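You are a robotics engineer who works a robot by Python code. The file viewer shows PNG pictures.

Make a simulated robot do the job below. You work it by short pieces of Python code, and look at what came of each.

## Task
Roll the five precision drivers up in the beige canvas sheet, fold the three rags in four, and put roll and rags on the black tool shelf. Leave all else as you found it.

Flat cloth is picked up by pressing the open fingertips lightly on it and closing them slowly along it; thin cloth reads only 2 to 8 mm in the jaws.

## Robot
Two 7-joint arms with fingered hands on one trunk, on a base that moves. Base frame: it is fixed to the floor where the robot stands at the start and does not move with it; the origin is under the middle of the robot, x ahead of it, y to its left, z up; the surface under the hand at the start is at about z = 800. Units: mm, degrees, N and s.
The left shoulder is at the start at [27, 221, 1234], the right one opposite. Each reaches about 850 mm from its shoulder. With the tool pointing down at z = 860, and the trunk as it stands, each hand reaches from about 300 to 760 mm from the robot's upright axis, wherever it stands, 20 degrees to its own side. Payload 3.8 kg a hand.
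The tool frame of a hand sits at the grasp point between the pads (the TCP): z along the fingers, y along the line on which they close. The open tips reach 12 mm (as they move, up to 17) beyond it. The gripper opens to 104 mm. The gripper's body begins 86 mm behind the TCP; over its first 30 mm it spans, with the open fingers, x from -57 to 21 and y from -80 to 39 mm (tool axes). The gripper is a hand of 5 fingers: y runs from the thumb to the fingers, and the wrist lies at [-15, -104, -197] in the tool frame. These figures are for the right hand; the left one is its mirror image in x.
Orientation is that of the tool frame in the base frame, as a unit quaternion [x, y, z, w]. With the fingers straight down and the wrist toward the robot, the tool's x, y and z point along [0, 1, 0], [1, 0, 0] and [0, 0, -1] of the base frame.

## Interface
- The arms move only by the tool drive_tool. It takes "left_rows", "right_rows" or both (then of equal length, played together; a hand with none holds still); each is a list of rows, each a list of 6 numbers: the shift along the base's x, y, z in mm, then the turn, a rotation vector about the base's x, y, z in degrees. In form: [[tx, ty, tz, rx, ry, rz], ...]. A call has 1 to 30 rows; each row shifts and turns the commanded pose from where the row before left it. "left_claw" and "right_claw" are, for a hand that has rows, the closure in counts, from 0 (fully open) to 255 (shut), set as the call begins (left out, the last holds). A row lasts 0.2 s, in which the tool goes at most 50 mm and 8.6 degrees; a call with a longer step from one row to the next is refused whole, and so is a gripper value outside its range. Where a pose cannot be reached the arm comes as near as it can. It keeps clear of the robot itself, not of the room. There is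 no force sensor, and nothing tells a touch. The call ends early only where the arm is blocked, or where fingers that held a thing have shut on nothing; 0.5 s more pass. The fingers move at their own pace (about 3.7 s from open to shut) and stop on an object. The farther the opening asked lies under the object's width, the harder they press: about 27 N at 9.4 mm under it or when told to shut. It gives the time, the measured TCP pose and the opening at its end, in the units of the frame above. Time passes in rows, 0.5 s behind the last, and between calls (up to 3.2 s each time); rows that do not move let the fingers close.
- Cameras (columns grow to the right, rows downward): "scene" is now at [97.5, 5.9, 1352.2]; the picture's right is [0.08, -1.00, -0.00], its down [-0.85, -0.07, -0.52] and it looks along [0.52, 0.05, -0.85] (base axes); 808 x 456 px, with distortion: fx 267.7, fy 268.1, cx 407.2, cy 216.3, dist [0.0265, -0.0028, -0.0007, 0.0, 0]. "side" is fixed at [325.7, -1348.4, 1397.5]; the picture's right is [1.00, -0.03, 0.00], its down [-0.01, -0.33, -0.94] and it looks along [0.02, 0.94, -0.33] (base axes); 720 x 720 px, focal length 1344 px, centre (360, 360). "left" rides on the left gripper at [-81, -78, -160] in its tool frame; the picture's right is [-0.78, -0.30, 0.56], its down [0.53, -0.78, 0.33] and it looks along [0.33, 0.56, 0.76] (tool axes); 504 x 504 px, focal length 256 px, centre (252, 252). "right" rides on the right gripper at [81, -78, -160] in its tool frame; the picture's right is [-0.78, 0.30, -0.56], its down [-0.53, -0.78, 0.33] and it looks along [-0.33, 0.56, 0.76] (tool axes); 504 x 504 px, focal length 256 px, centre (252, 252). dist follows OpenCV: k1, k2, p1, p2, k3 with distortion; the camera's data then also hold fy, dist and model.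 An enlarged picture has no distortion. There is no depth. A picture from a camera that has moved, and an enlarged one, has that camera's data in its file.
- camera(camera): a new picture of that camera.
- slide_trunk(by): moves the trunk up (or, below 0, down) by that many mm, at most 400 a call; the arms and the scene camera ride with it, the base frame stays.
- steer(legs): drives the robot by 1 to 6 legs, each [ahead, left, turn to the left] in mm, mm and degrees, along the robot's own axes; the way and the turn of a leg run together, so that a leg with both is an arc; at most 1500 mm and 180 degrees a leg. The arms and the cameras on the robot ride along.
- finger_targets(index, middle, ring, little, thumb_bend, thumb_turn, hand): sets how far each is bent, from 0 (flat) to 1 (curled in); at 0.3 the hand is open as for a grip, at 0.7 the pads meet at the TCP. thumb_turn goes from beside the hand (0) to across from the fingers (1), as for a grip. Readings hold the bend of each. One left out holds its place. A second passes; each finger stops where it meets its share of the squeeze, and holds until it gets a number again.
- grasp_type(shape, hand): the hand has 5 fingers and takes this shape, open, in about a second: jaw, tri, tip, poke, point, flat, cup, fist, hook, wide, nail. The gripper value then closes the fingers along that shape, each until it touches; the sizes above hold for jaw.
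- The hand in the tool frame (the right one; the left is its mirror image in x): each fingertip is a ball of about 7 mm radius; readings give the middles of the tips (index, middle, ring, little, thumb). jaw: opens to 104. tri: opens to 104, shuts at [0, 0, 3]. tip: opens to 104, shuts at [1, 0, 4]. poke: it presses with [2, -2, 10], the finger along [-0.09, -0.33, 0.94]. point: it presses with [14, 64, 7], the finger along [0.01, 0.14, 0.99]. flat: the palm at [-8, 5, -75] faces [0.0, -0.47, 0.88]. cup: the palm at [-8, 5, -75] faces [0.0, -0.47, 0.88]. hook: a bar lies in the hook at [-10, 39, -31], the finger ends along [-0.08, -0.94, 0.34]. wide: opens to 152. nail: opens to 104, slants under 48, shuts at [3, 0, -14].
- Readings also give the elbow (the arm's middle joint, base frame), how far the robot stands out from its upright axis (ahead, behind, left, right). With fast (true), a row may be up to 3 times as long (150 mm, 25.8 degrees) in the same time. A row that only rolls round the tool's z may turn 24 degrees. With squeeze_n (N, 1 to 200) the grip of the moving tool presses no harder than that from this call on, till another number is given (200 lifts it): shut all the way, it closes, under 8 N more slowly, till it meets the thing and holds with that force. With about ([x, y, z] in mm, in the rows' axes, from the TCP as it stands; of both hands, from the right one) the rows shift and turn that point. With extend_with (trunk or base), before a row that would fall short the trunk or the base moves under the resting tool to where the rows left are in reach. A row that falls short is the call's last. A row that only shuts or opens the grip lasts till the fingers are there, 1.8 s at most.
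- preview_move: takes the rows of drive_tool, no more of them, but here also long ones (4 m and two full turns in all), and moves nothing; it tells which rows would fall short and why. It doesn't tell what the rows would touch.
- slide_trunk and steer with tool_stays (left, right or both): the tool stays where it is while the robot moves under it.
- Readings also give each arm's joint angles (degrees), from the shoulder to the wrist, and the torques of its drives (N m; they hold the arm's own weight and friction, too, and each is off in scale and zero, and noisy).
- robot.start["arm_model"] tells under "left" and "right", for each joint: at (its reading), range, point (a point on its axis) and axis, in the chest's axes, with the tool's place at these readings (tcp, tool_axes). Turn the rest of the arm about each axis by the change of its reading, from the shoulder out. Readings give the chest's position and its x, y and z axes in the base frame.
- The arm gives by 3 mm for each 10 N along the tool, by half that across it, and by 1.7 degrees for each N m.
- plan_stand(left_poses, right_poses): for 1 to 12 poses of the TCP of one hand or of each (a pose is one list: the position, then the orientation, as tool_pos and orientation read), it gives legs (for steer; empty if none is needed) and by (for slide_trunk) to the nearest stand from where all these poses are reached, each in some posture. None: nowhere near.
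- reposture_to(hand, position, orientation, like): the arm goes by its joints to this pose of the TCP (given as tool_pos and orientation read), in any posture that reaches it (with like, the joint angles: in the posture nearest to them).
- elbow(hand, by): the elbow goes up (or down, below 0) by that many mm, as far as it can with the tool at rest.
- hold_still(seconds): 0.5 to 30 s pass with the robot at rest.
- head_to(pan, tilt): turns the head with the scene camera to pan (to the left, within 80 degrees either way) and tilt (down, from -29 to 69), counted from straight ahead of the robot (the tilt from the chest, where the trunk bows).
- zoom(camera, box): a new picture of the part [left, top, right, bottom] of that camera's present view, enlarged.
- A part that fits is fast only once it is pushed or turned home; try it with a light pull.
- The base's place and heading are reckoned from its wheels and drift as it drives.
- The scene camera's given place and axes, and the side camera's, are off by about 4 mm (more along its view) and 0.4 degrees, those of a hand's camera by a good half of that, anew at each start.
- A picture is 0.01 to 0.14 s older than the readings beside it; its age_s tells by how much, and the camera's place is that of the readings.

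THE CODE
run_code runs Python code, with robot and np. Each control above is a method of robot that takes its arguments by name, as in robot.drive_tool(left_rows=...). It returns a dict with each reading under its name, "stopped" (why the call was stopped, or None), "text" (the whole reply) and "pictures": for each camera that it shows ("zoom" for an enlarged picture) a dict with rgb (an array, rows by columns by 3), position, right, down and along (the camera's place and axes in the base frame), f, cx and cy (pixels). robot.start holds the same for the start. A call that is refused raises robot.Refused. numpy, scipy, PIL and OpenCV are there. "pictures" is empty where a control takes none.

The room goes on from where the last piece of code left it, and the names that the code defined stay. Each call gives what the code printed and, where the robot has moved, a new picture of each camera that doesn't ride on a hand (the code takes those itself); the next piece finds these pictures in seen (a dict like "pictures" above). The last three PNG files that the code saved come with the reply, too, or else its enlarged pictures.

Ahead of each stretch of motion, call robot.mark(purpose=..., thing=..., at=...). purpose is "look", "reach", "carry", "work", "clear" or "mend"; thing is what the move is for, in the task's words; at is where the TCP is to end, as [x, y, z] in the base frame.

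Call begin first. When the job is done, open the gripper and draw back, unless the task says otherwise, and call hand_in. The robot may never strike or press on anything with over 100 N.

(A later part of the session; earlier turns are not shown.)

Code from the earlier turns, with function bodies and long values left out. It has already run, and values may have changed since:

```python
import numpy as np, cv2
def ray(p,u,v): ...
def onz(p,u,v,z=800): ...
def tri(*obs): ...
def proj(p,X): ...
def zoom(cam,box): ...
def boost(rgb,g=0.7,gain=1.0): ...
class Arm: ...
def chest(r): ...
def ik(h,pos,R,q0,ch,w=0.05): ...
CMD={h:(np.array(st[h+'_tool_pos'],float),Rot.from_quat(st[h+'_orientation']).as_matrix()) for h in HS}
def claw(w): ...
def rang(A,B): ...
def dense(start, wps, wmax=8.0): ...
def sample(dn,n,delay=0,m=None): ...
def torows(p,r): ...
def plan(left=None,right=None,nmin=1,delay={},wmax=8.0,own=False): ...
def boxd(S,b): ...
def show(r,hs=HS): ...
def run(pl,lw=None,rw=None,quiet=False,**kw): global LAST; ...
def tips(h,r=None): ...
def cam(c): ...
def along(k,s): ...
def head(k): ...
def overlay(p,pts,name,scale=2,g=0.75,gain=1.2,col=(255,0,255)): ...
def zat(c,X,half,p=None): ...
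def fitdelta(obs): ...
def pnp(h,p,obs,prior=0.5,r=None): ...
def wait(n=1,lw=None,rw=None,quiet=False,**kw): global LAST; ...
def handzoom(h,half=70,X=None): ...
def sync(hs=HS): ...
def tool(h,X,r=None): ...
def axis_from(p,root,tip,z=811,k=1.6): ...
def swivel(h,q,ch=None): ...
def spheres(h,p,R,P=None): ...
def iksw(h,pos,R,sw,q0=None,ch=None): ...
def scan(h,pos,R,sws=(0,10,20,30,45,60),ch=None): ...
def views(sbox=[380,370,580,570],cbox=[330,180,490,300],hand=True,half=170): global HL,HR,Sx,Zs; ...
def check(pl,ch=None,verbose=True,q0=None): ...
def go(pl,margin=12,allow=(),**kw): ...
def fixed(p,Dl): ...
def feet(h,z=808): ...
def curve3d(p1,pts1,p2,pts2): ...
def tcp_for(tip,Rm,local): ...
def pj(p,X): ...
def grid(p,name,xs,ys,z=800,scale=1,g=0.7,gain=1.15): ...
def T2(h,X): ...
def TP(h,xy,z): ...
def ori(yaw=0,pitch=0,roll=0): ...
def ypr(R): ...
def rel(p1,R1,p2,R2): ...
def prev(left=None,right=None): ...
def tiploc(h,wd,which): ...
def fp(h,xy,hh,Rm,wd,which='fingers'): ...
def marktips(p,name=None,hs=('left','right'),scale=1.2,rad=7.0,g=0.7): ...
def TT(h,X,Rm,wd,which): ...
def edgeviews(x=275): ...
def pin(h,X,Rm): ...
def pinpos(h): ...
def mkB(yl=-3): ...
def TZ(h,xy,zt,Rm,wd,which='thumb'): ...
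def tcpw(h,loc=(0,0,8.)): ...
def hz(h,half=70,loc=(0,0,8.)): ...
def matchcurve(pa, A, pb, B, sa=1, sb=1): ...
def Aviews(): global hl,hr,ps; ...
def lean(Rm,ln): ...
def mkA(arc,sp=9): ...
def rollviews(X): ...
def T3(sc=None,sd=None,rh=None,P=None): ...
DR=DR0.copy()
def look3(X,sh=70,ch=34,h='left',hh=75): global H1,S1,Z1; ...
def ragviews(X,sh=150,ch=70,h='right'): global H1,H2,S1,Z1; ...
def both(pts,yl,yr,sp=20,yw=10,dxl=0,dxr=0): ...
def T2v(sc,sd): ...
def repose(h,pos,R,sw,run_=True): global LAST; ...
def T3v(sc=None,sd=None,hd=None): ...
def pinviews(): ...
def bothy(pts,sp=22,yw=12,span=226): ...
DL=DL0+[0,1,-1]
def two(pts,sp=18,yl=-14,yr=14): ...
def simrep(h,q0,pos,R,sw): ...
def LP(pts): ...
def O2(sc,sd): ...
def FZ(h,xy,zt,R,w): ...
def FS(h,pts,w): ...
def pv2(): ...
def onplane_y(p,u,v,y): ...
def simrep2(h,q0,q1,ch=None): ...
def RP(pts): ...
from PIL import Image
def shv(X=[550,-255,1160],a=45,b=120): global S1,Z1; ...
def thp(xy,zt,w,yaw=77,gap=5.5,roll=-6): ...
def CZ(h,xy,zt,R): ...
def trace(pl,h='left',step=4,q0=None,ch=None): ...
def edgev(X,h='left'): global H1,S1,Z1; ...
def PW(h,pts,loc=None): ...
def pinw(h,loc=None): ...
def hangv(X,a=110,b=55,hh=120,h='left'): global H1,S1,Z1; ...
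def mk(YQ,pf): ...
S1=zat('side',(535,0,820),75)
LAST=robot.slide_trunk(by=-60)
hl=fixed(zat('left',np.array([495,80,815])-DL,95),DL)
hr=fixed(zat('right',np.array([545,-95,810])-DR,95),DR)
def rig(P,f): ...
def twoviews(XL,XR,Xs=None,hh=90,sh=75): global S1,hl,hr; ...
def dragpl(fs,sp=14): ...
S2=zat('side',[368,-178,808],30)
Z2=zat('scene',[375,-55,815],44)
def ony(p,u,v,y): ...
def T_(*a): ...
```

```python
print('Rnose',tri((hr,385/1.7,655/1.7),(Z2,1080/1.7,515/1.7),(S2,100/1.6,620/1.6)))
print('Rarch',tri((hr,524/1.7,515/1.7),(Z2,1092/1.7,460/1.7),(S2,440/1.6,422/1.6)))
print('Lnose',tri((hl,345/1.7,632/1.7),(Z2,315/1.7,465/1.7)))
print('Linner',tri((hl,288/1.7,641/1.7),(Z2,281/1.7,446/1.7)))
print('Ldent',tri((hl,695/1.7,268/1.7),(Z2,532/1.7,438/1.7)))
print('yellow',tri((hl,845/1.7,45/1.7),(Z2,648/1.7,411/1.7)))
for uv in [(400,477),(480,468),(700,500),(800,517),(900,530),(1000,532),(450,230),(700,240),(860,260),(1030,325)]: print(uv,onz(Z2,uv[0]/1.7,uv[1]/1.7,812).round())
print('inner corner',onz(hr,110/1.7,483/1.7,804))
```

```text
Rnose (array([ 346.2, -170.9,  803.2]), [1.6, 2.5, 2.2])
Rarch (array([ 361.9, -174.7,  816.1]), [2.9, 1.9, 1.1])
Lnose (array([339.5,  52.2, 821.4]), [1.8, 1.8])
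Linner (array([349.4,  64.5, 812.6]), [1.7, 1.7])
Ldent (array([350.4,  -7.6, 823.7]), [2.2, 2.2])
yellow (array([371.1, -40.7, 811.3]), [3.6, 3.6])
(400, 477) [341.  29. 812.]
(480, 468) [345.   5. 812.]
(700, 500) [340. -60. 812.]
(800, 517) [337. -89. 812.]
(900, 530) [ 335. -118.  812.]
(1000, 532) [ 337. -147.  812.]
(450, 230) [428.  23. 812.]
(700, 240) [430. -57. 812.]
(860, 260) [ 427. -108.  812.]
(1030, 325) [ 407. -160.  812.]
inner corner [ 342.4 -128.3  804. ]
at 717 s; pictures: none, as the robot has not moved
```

```python
pL,RLc=CMD['left']; pR,RRc=CMD['right']
RL=ori(-16,30); RR=ori(16,26)
XL=np.array([346,41,820.]); l2=pin('left',XL,RL)
r2=pin('right',[345,-160,842],RR)
robot.mark(purpose='reach',thing='beige canvas sheet',at=[float(x) for x in l2])
r=go(plan(left=[(pL+[0,0,20],None,10)],right=[(pR+[0,0,20],None,10)]),allow=('left table','right table'),quiet=True)
pl=plan(left=[(l2+[18,0,30],ori(-14,27),16),(l2+[0,0,20],RL,12),(l2,RL,7)],right=[(r2+[22,0,8],ori(15,24),14),(r2,RR,12)])
r=go(pl,lw=30,rw=30,allow=('left table','right table'))
twoviews([345,35,818],[348,-150,815],Xs=[355,-160,825],hh=80,sh=55); print(tips('left')+DL,tips('right')+DR)
```

```text
left end q [ -0.4  14.5 -28.3  96.2 -14.3 -35.5  32.1] elbow [ -46.9  236.8 1030.5]
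right end q [  0.5  21.5 -28.2  96.8  -7.3 -33.2  31.5] elbow [ -43.  -358.8 1040.4]
rows 4 {'hands': (31, (14, 14), 4)} {'q2': (np.float64(13.2), 0)}
left end q [-15.5  12.7 -23.1  99.9 -27.5 -15.5  35. ] elbow [-120.4  229.8 1033.8]
right end q [-13.8  24.6 -24.1 107.4 -13.8 -23.8  32.9] elbow [-109.1 -375.7 1048.8]
rows 9 {'hands': (31, (14, 14), 0)} {'q2': (np.float64(12.7), 9)}
t 720.0 stopped None chest [-107.3, -43.8, 1317.5]
left [345.8  31.1 829. ] err [-0.6 -0.2  0. ] 0.2 w 29.7 elbow [-120.9, 228.1, 1034.1] q [-15.6, 12.3, -23.0, 99.8, -28.1, -15.4, 35.2] tq [4.0, 0.17, 0.32, 6.28, -0.04, 0.55, -0.08]
    tips [[-5.6, 22.4, 3.4], [10.5, 21.4, 3.9], [27.3, 23.2, 0.3], [43.3, 25.1, -11.2], [0.2, -22.8, 3.2]]
right [ 345.6 -163.5  851.1] err [-1.1 -0.3 -0.4] 0.2 w 29.1 elbow [-109.9, -374.8, 1049.0] q [-14.0, 24.4, -24.0, 107.4, -13.7, -23.7, 32.8] tq [5.63, 1.16, 3.64, 7.53, -0.15, 1.07, 0.08]
    tips [[6.4, 22.4, 3.9], [-10.7, 22.3, 3.8], [-27.1, 22.1, 0.8], [-42.3, 24.4, -12.4], [0.5, -23.6, 4.1]]
[[363.   29.9 832.3]
 [366.9  45.6 831.4]
 [371.2  61.8 835.4]
 [371.6  78.3 846.3]
 [326.9  46.3 809.8]] [[ 362.4 -148.4  851.9]
 [ 366.9 -164.9  851.9]
 [ 369.9 -181.1  854.5]
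 [ 370.5 -196.8  867.4]
 [ 324.3 -165.3  831.6]]
at 720 s; pictures: scene, side, a.png, b.png, c.png
```

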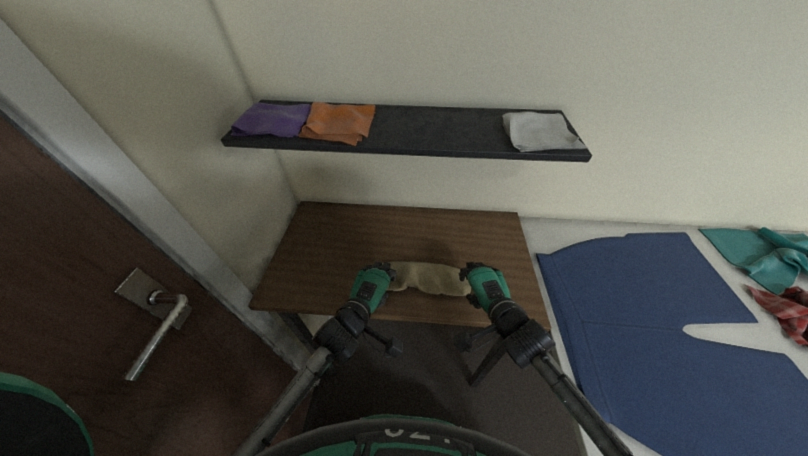

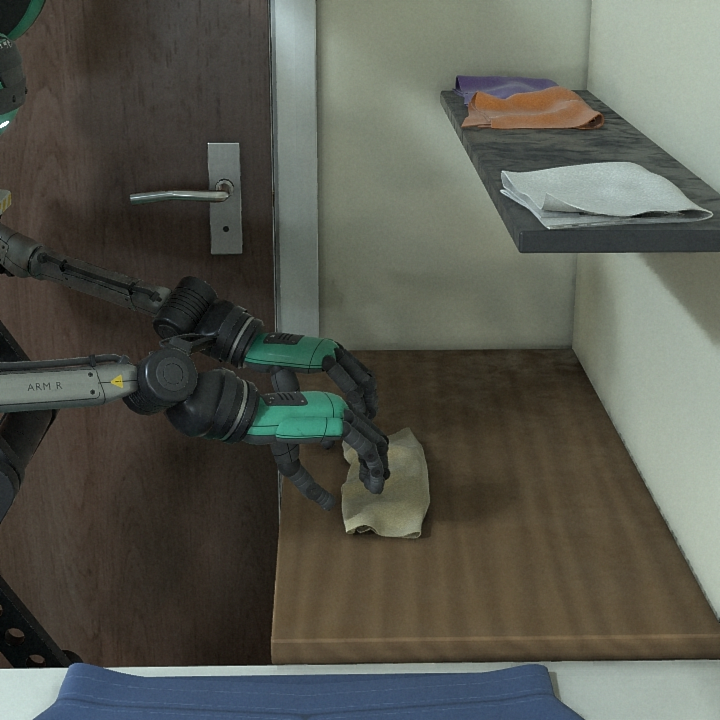

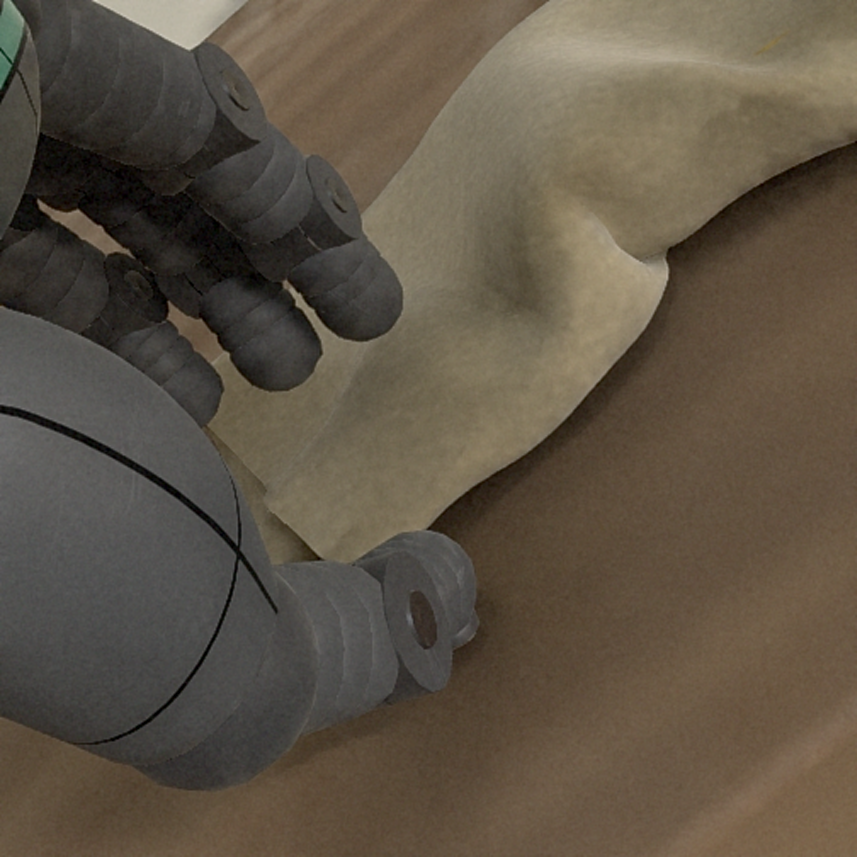

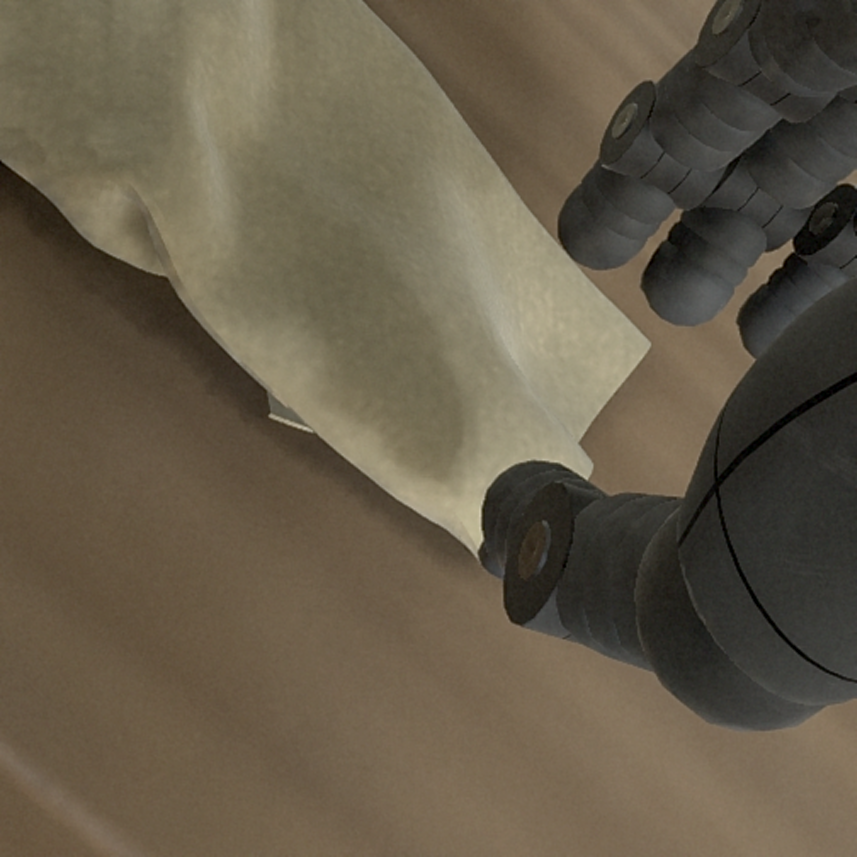

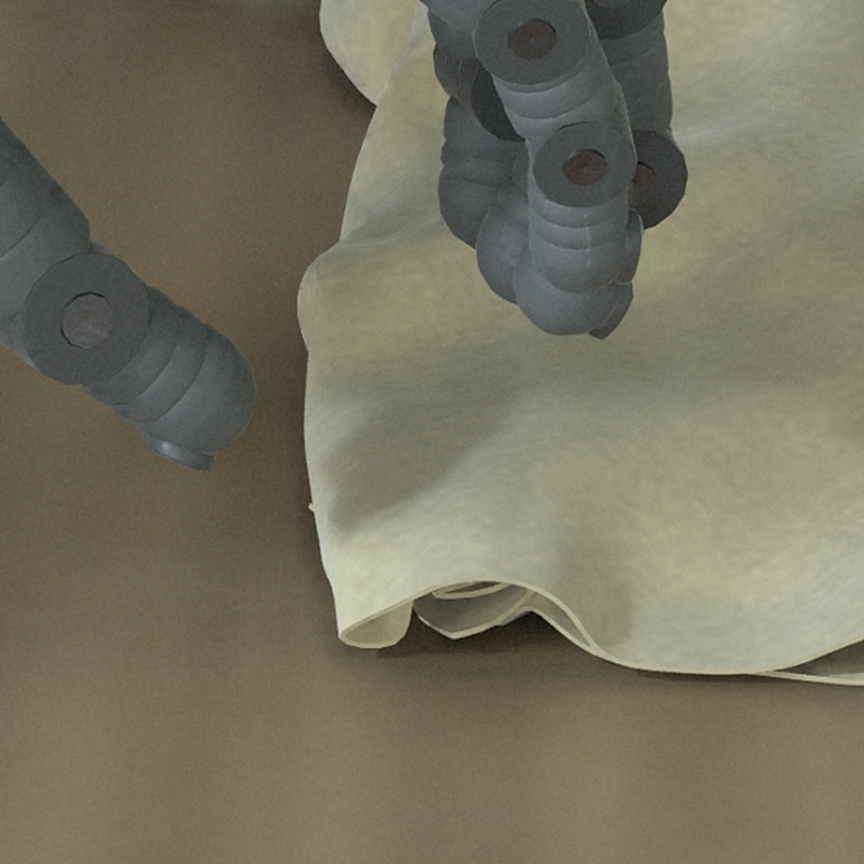

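```python
XL=np.array([347,41,815.]); l3=pin('left',XL,RL)
pl=plan(left=[(l3,RL,1.4)])
r=go(pl,lw=0,squeeze_n=12,allow=('left table',))
if LAST['left_grip_width']>6: wait(1,lw=0,squeeze_n=12)
twoviews([345,35,818],[348,-150,815],Xs=[355,-160,825],hh=80,sh=55); print(tips('left')+DL)
```

```text
left end q [-15.1  12.2 -22.9  98.5 -28.1 -14.7  35.3] elbow [-119.3  227.5 1032.7]
rows 5 {} {'q2': (np.float64(12.2), 5)}
t 722.5 stopped None chest [-106.7, -44.1, 1317.6]
left [347.7  31.  822.6] err [ 0.3 -0.3 -1.4] 0.2 w 0.0 elbow [-119.9, 225.0, 1033.0] q [-15.3, 11.6, -22.6, 98.3, -28.6, -14.4, 35.1] tq [4.43, -0.37, 0.33, 7.2, -0.02, 0.88, -0.02]
    tips [[-4.2, 3.0, 4.1], [10.9, -0.3, 4.3], [26.9, 0.0, 0.4], [42.9, 2.1, -12.1], [2.1, -3.7, 4.3]]
[[349.5  35.7 815.6]
 [351.   51.  813.7]
 [353.8  66.8 817.3]
 [353.8  83.4 829.2]
 [345.8  43.3 812. ]]
at 723 s; pictures: scene, side, a.png, b.png, c.png
```

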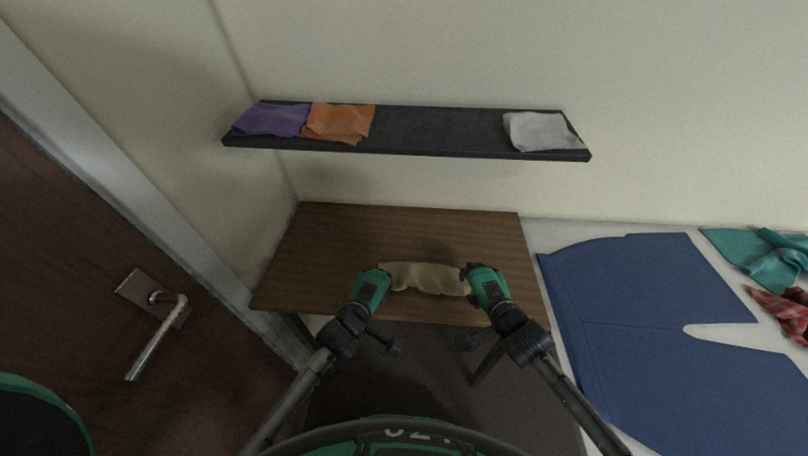

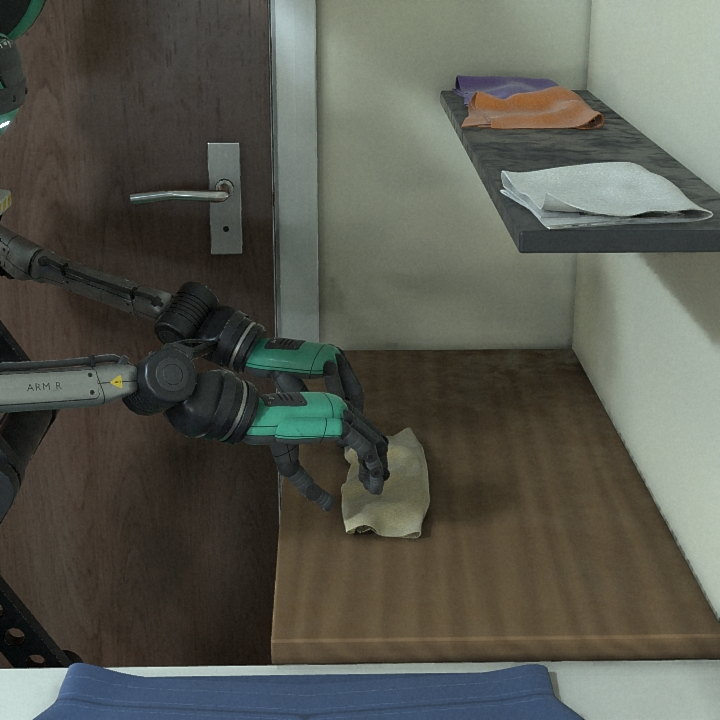

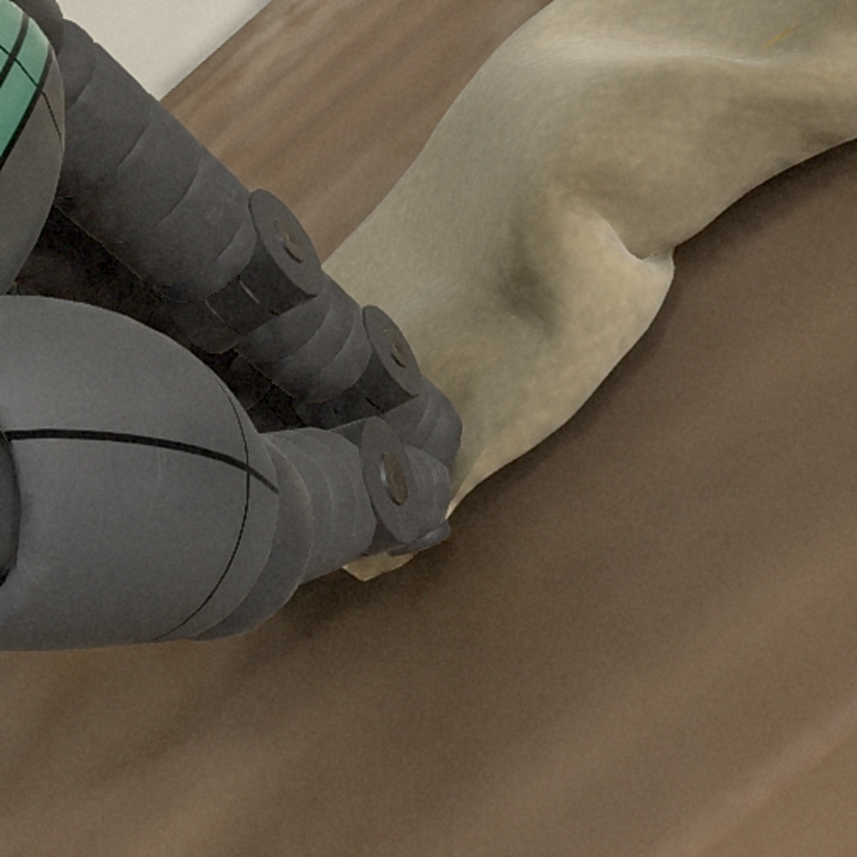

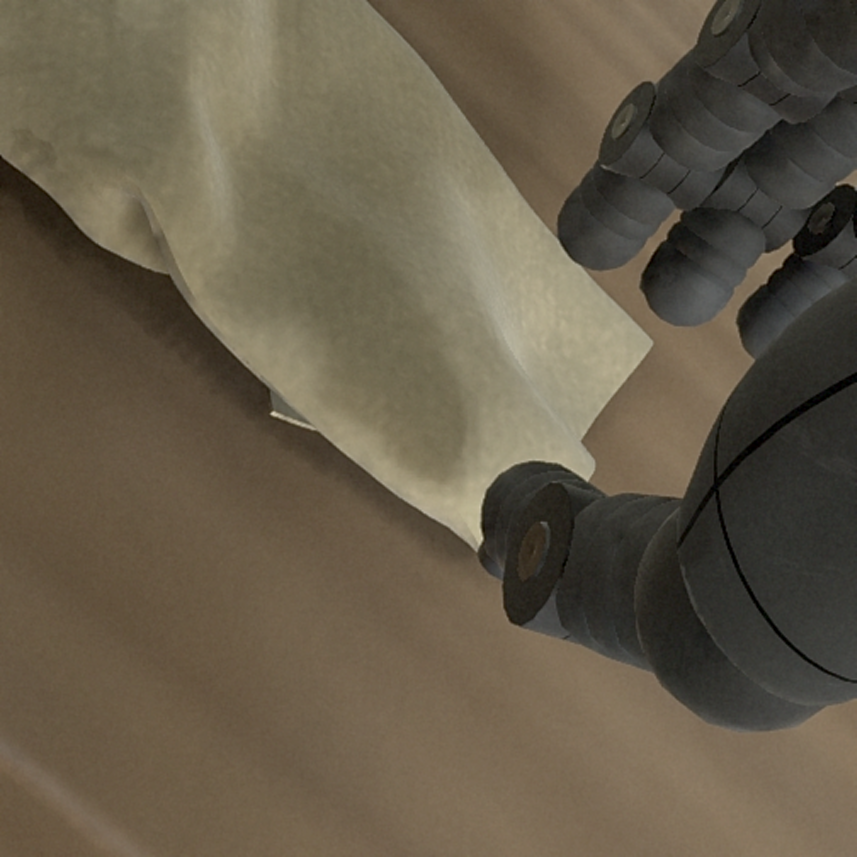

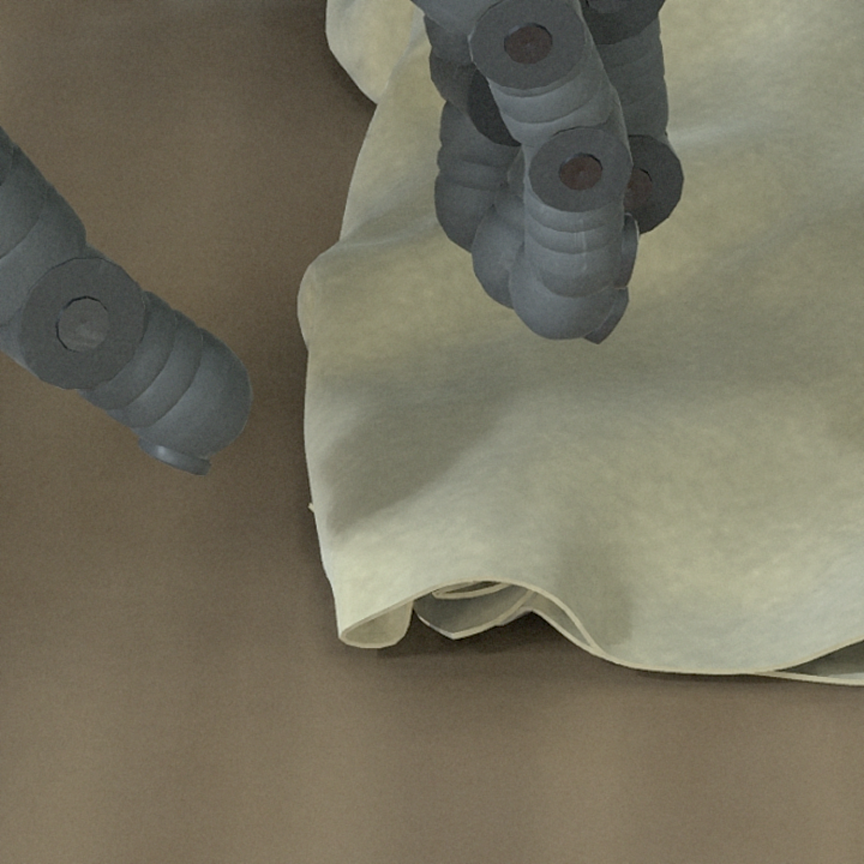

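```python
RL=ori(-16,22)
r=go(plan(left=[(pin('left',[345,41,827.],RL),RL,5)]),allow=('left table',))
twoviews([345,35,812],[348,-150,815],Xs=[350,20,815],hh=80,sh=45); print(tips('left')+DL)
hrL=fixed(zat('right',np.array([350,20,812])-DR,45),DR); marktips(hrL,'b.png',hs=(),scale=1.7)
```

```text
left end q [-10.   18.8 -28.8 103.9 -16.5 -30.   32.2] elbow [ -93.6  257.4 1036.3]
rows 4 {'hands': (55, (14, 14), 4)} {'q2': (np.float64(12.2), 0)}
t 723.8 stopped None chest [-106.5, -43.7, 1316.8]
left [345.5  30.6 833.9] err [-0.5 -0.6 -2.2] 0.2 w 0.0 elbow [-91.9, 260.8, 1036.1] q [-9.6, 19.5, -29.8, 103.8, -18.1, -30.1, 34.8] tq [4.44, 0.47, 1.87, 7.69, -0.15, 0.76, -0.07]
    tips [[-6.7, 5.3, 5.3], [10.7, 3.3, 4.1], [27.0, 4.5, -0.2], [43.0, 5.0, -12.5], [0.8, -4.5, 3.8]]
[[348.8  32.3 826. ]
 [351.3  49.6 826.4]
 [355.3  65.5 830.8]
 [355.6  82.  842.4]
 [341.6  42.1 823.7]]
at 727 s; pictures: scene, side, a.png, c.png, b.png
```

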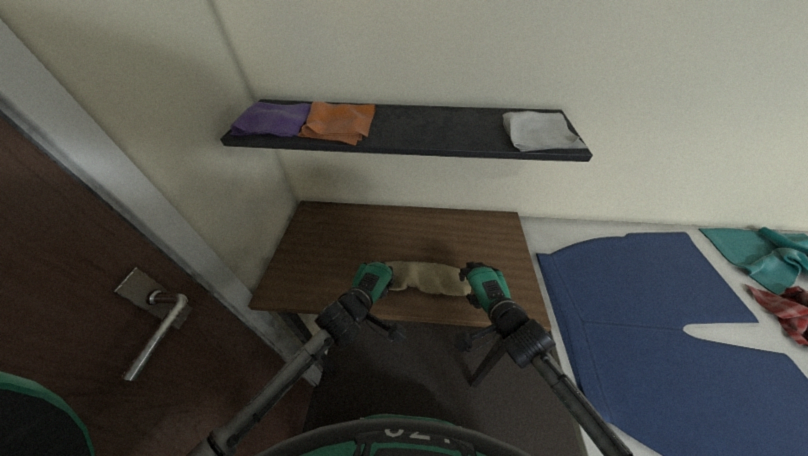

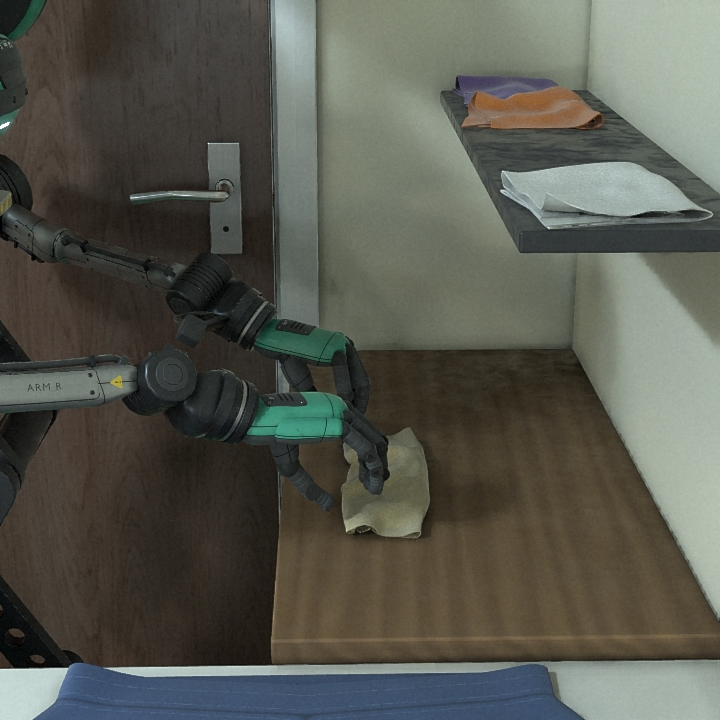

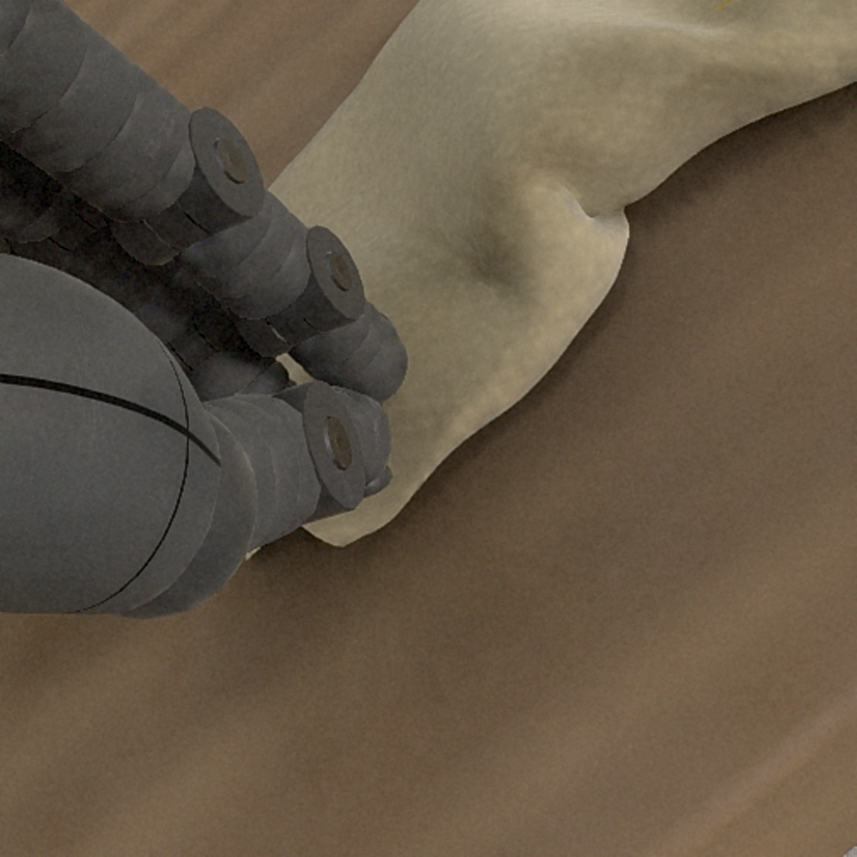

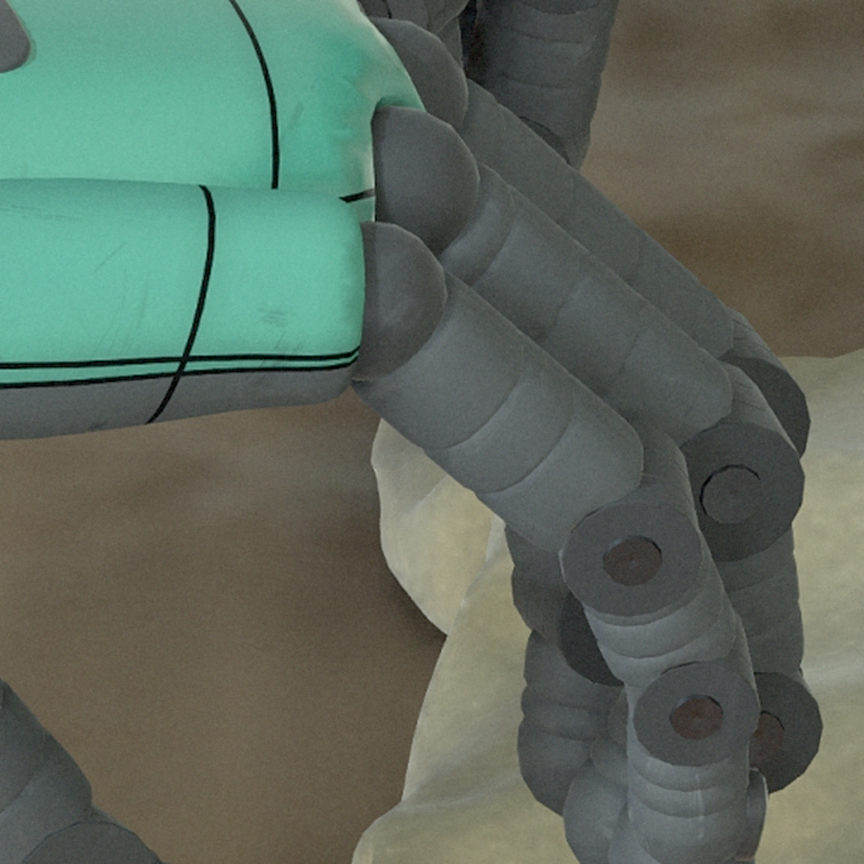

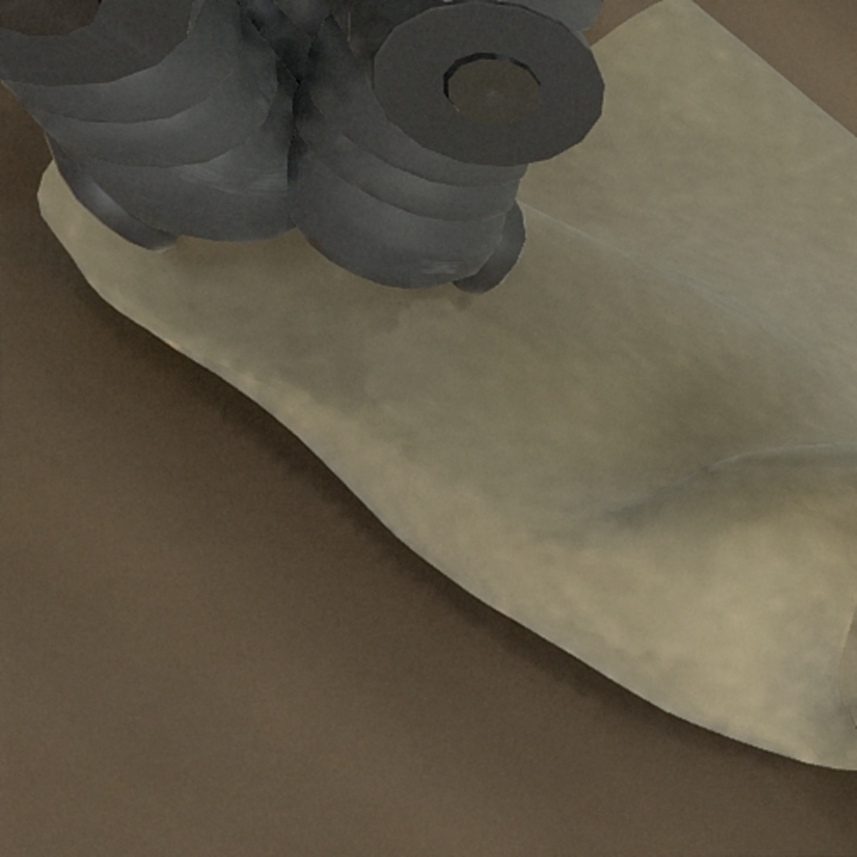

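```python
print(tri((hl,342/1.7,546/1.7),(hrL,42/1.7,185/1.7)))
print(tri((hl,392/1.7,520/1.7),(hrL,100/1.7,295/1.7)))
hrL2=fixed(zat('right',np.array([350,0,812])-DR,70),DR); marktips(hrL2,'b.png',hs=(),scale=1.7)
hlR=fixed(zat('left',np.array([345,-140,810])-DL,60),DL); marktips(hlR,'a.png',hs=(),scale=1.7)
Z2=zat('scene',[360,-55,815],40); marktips(Z2,'c.png',hs=(),scale=1.7)
```

```text
(array([354.1,  60.5, 799.7]), [1.6, 1.6])
(array([353.3,  52. , 796.5]), [0.8, 0.8])
at 731 s; pictures: b.png, a.png, c.png
```

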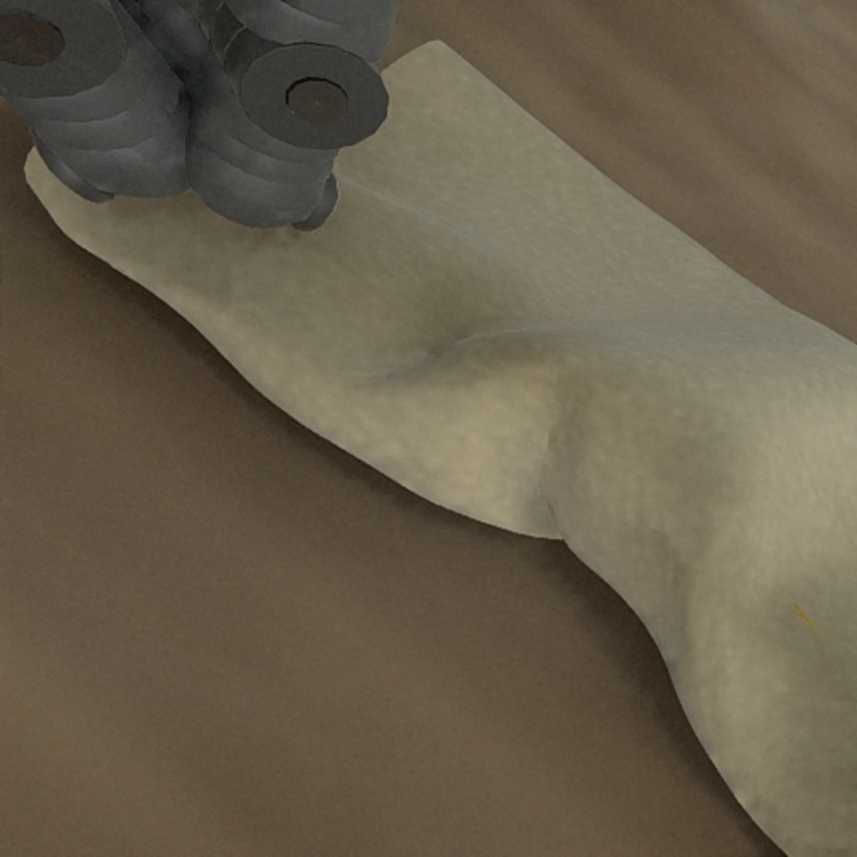

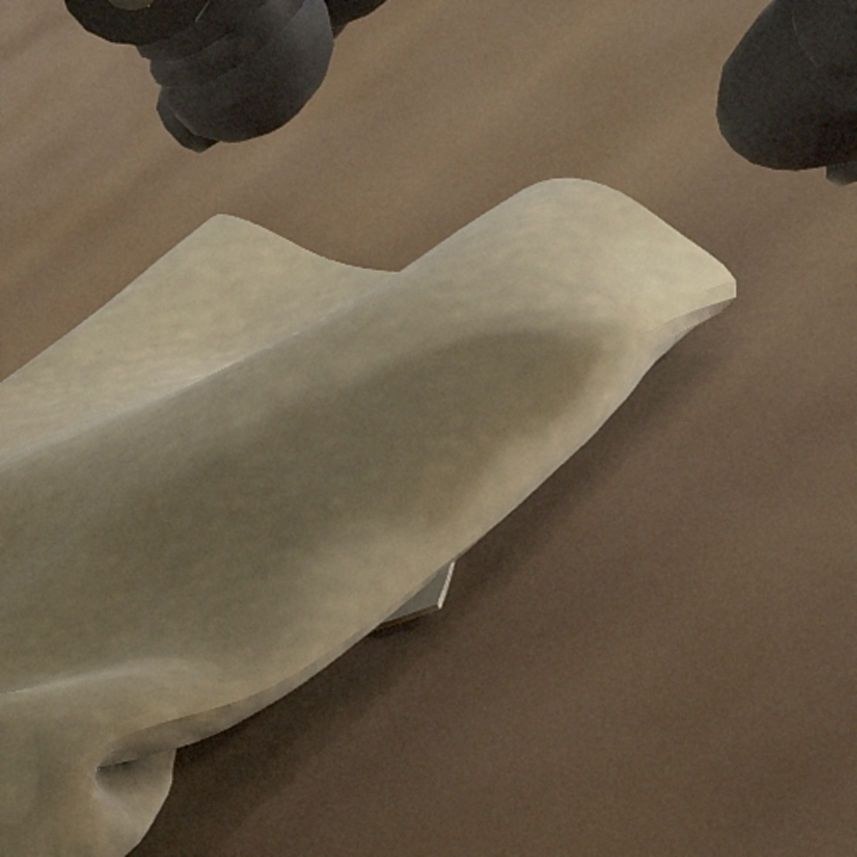

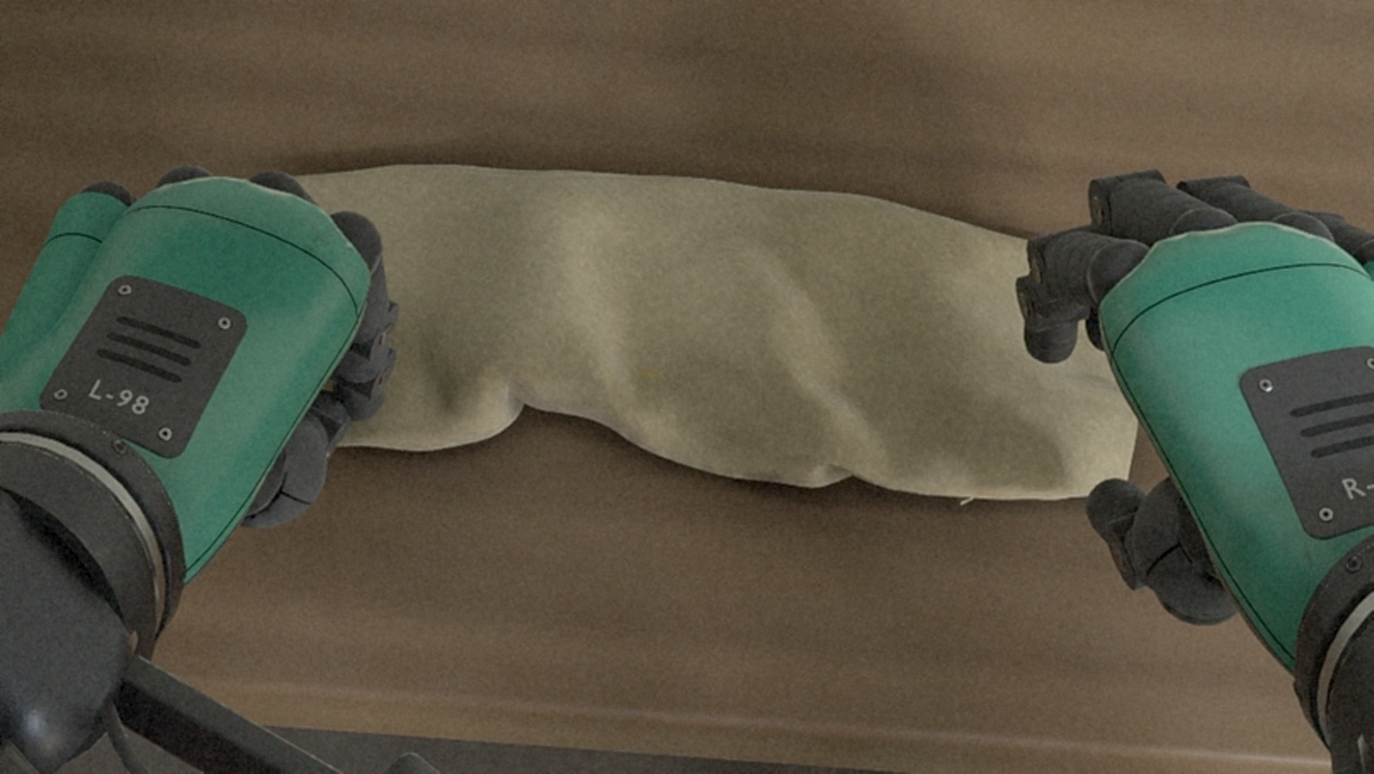

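```python
RL=ori(-14,7); RR=ori(14,7); W0=30
FLp=np.array([367,40.]); FRp=np.array([360.5,-159.])
l2=FZ('left',FLp,816.3,RL,W0); r2=FZ('right',FRp,816.5,RR,W0)
print('thumb told z',(l2+RL@tiploc('left',W0,'thumb')),(r2+RR@tiploc('right',W0,'thumb')))
robot.mark(purpose='reach',thing='beige canvas sheet',at=[float(x) for x in r2])
pl=plan(left=[(l2+[0,0,19],ori(-15,14),4),(l2+[0,0,12],ori(-14,9),4),(l2,RL,4)],right=[(r2+[0,0,18],ori(15,12),6),(r2+[0,0,8],RR,5),(r2,RR,4)])
r=go(pl,lw=W0,rw=W0,allow=('left table','right table'))
def xviews(XL,XR,Xs,hh=70,sh=50,ho=50):
    global hl,hr,hlR,hrL,S1
    hl=fixed(zat('left',np.array(XL)-DL,hh),DL); hr=fixed(zat('right',np.array(XR)-DR,hh),DR)
    hlR=fixed(zat('left',np.array(XR)-DL,ho),DL); hrL=fixed(zat('right',np.array(XL)-DR,ho),DR)
    Image.fromarray(np.hstack([marktips(hl,hs=(),scale=1.5),marktips(hrL,hs=(),scale=1.5)])).save('a.png')
    Image.fromarray(np.hstack([marktips(hr,hs=(),scale=1.5),marktips(hlR,hs=(),scale=1.5)])).save('b.png')
    S1=zat('side',Xs,sh); marktips(S1,'c.png',hs=())
xviews([350,35,810],[348,-155,810],[350,-165,815]); print(tips('left')+DL,tips('right')+DR)
```

```text
thumb told z [323.8  38.6 811.7] [ 318.3 -170.6  811.9]
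left end q [ -0.3  19.6 -33.4 100.9  -3.8 -48.5  28.7] elbow [ -47.1  260.1 1035.5]
right end q [ -2.6  26.4 -30.7 103.8   1.8 -45.9  27.5] elbow [ -57.9 -381.2 1047.1]
rows 8 {'hands': (27, (14, 14), 8)} {'q2': (np.float64(19.6), 8)}
t 733.5 stopped None chest [-107.9, -44.0, 1317.3]
left [345.3  32.6 819.5] err [-0.4 -0.5  2.2] 0.2 w 30.8 elbow [-46.0, 259.9, 1036.0] q [-0.2, 19.8, -33.6, 101.1, -3.9, -48.8, 28.9] tq [4.51, 0.75, 0.81, 3.76, 0.0, 0.15, -0.1]
    tips [[-6.2, 21.4, 4.4], [11.1, 22.3, 3.9], [26.8, 22.1, 0.2], [41.9, 25.0, -13.9], [1.4, -23.6, 2.9]]
right [ 339.5 -164.6  818.6] err [-0.7  0.5  1.1] 0.3 w 29.4 elbow [-54.8, -387.2, 1049.9] q [-1.9, 27.7, -32.1, 103.9, 1.9, -45.6, 29.1] tq [6.76, 1.11, 3.28, 5.3, 0.02, 0.67, 0.03]
    tips [[6.4, 22.4, 3.9], [-10.7, 22.3, 3.8], [-27.1, 22.1, 0.8], [-42.3, 24.4, -12.4], [0.5, -23.6, 4.1]]
[[363.5  31.4 812.8]
 [368.4  47.9 813.4]
 [371.6  63.3 817.1]
 [376.3  77.7 831.5]
 [321.8  49.5 808.7]] [[ 357.4 -149.8  812. ]
 [ 361.5 -166.4  812.1]
 [ 365.  -182.4  815. ]
 [ 369.4 -197.   828.4]
 [ 314.7 -166.7  806.1]]
at 734 s; pictures: scene, side, a.png, b.png, c.png
```

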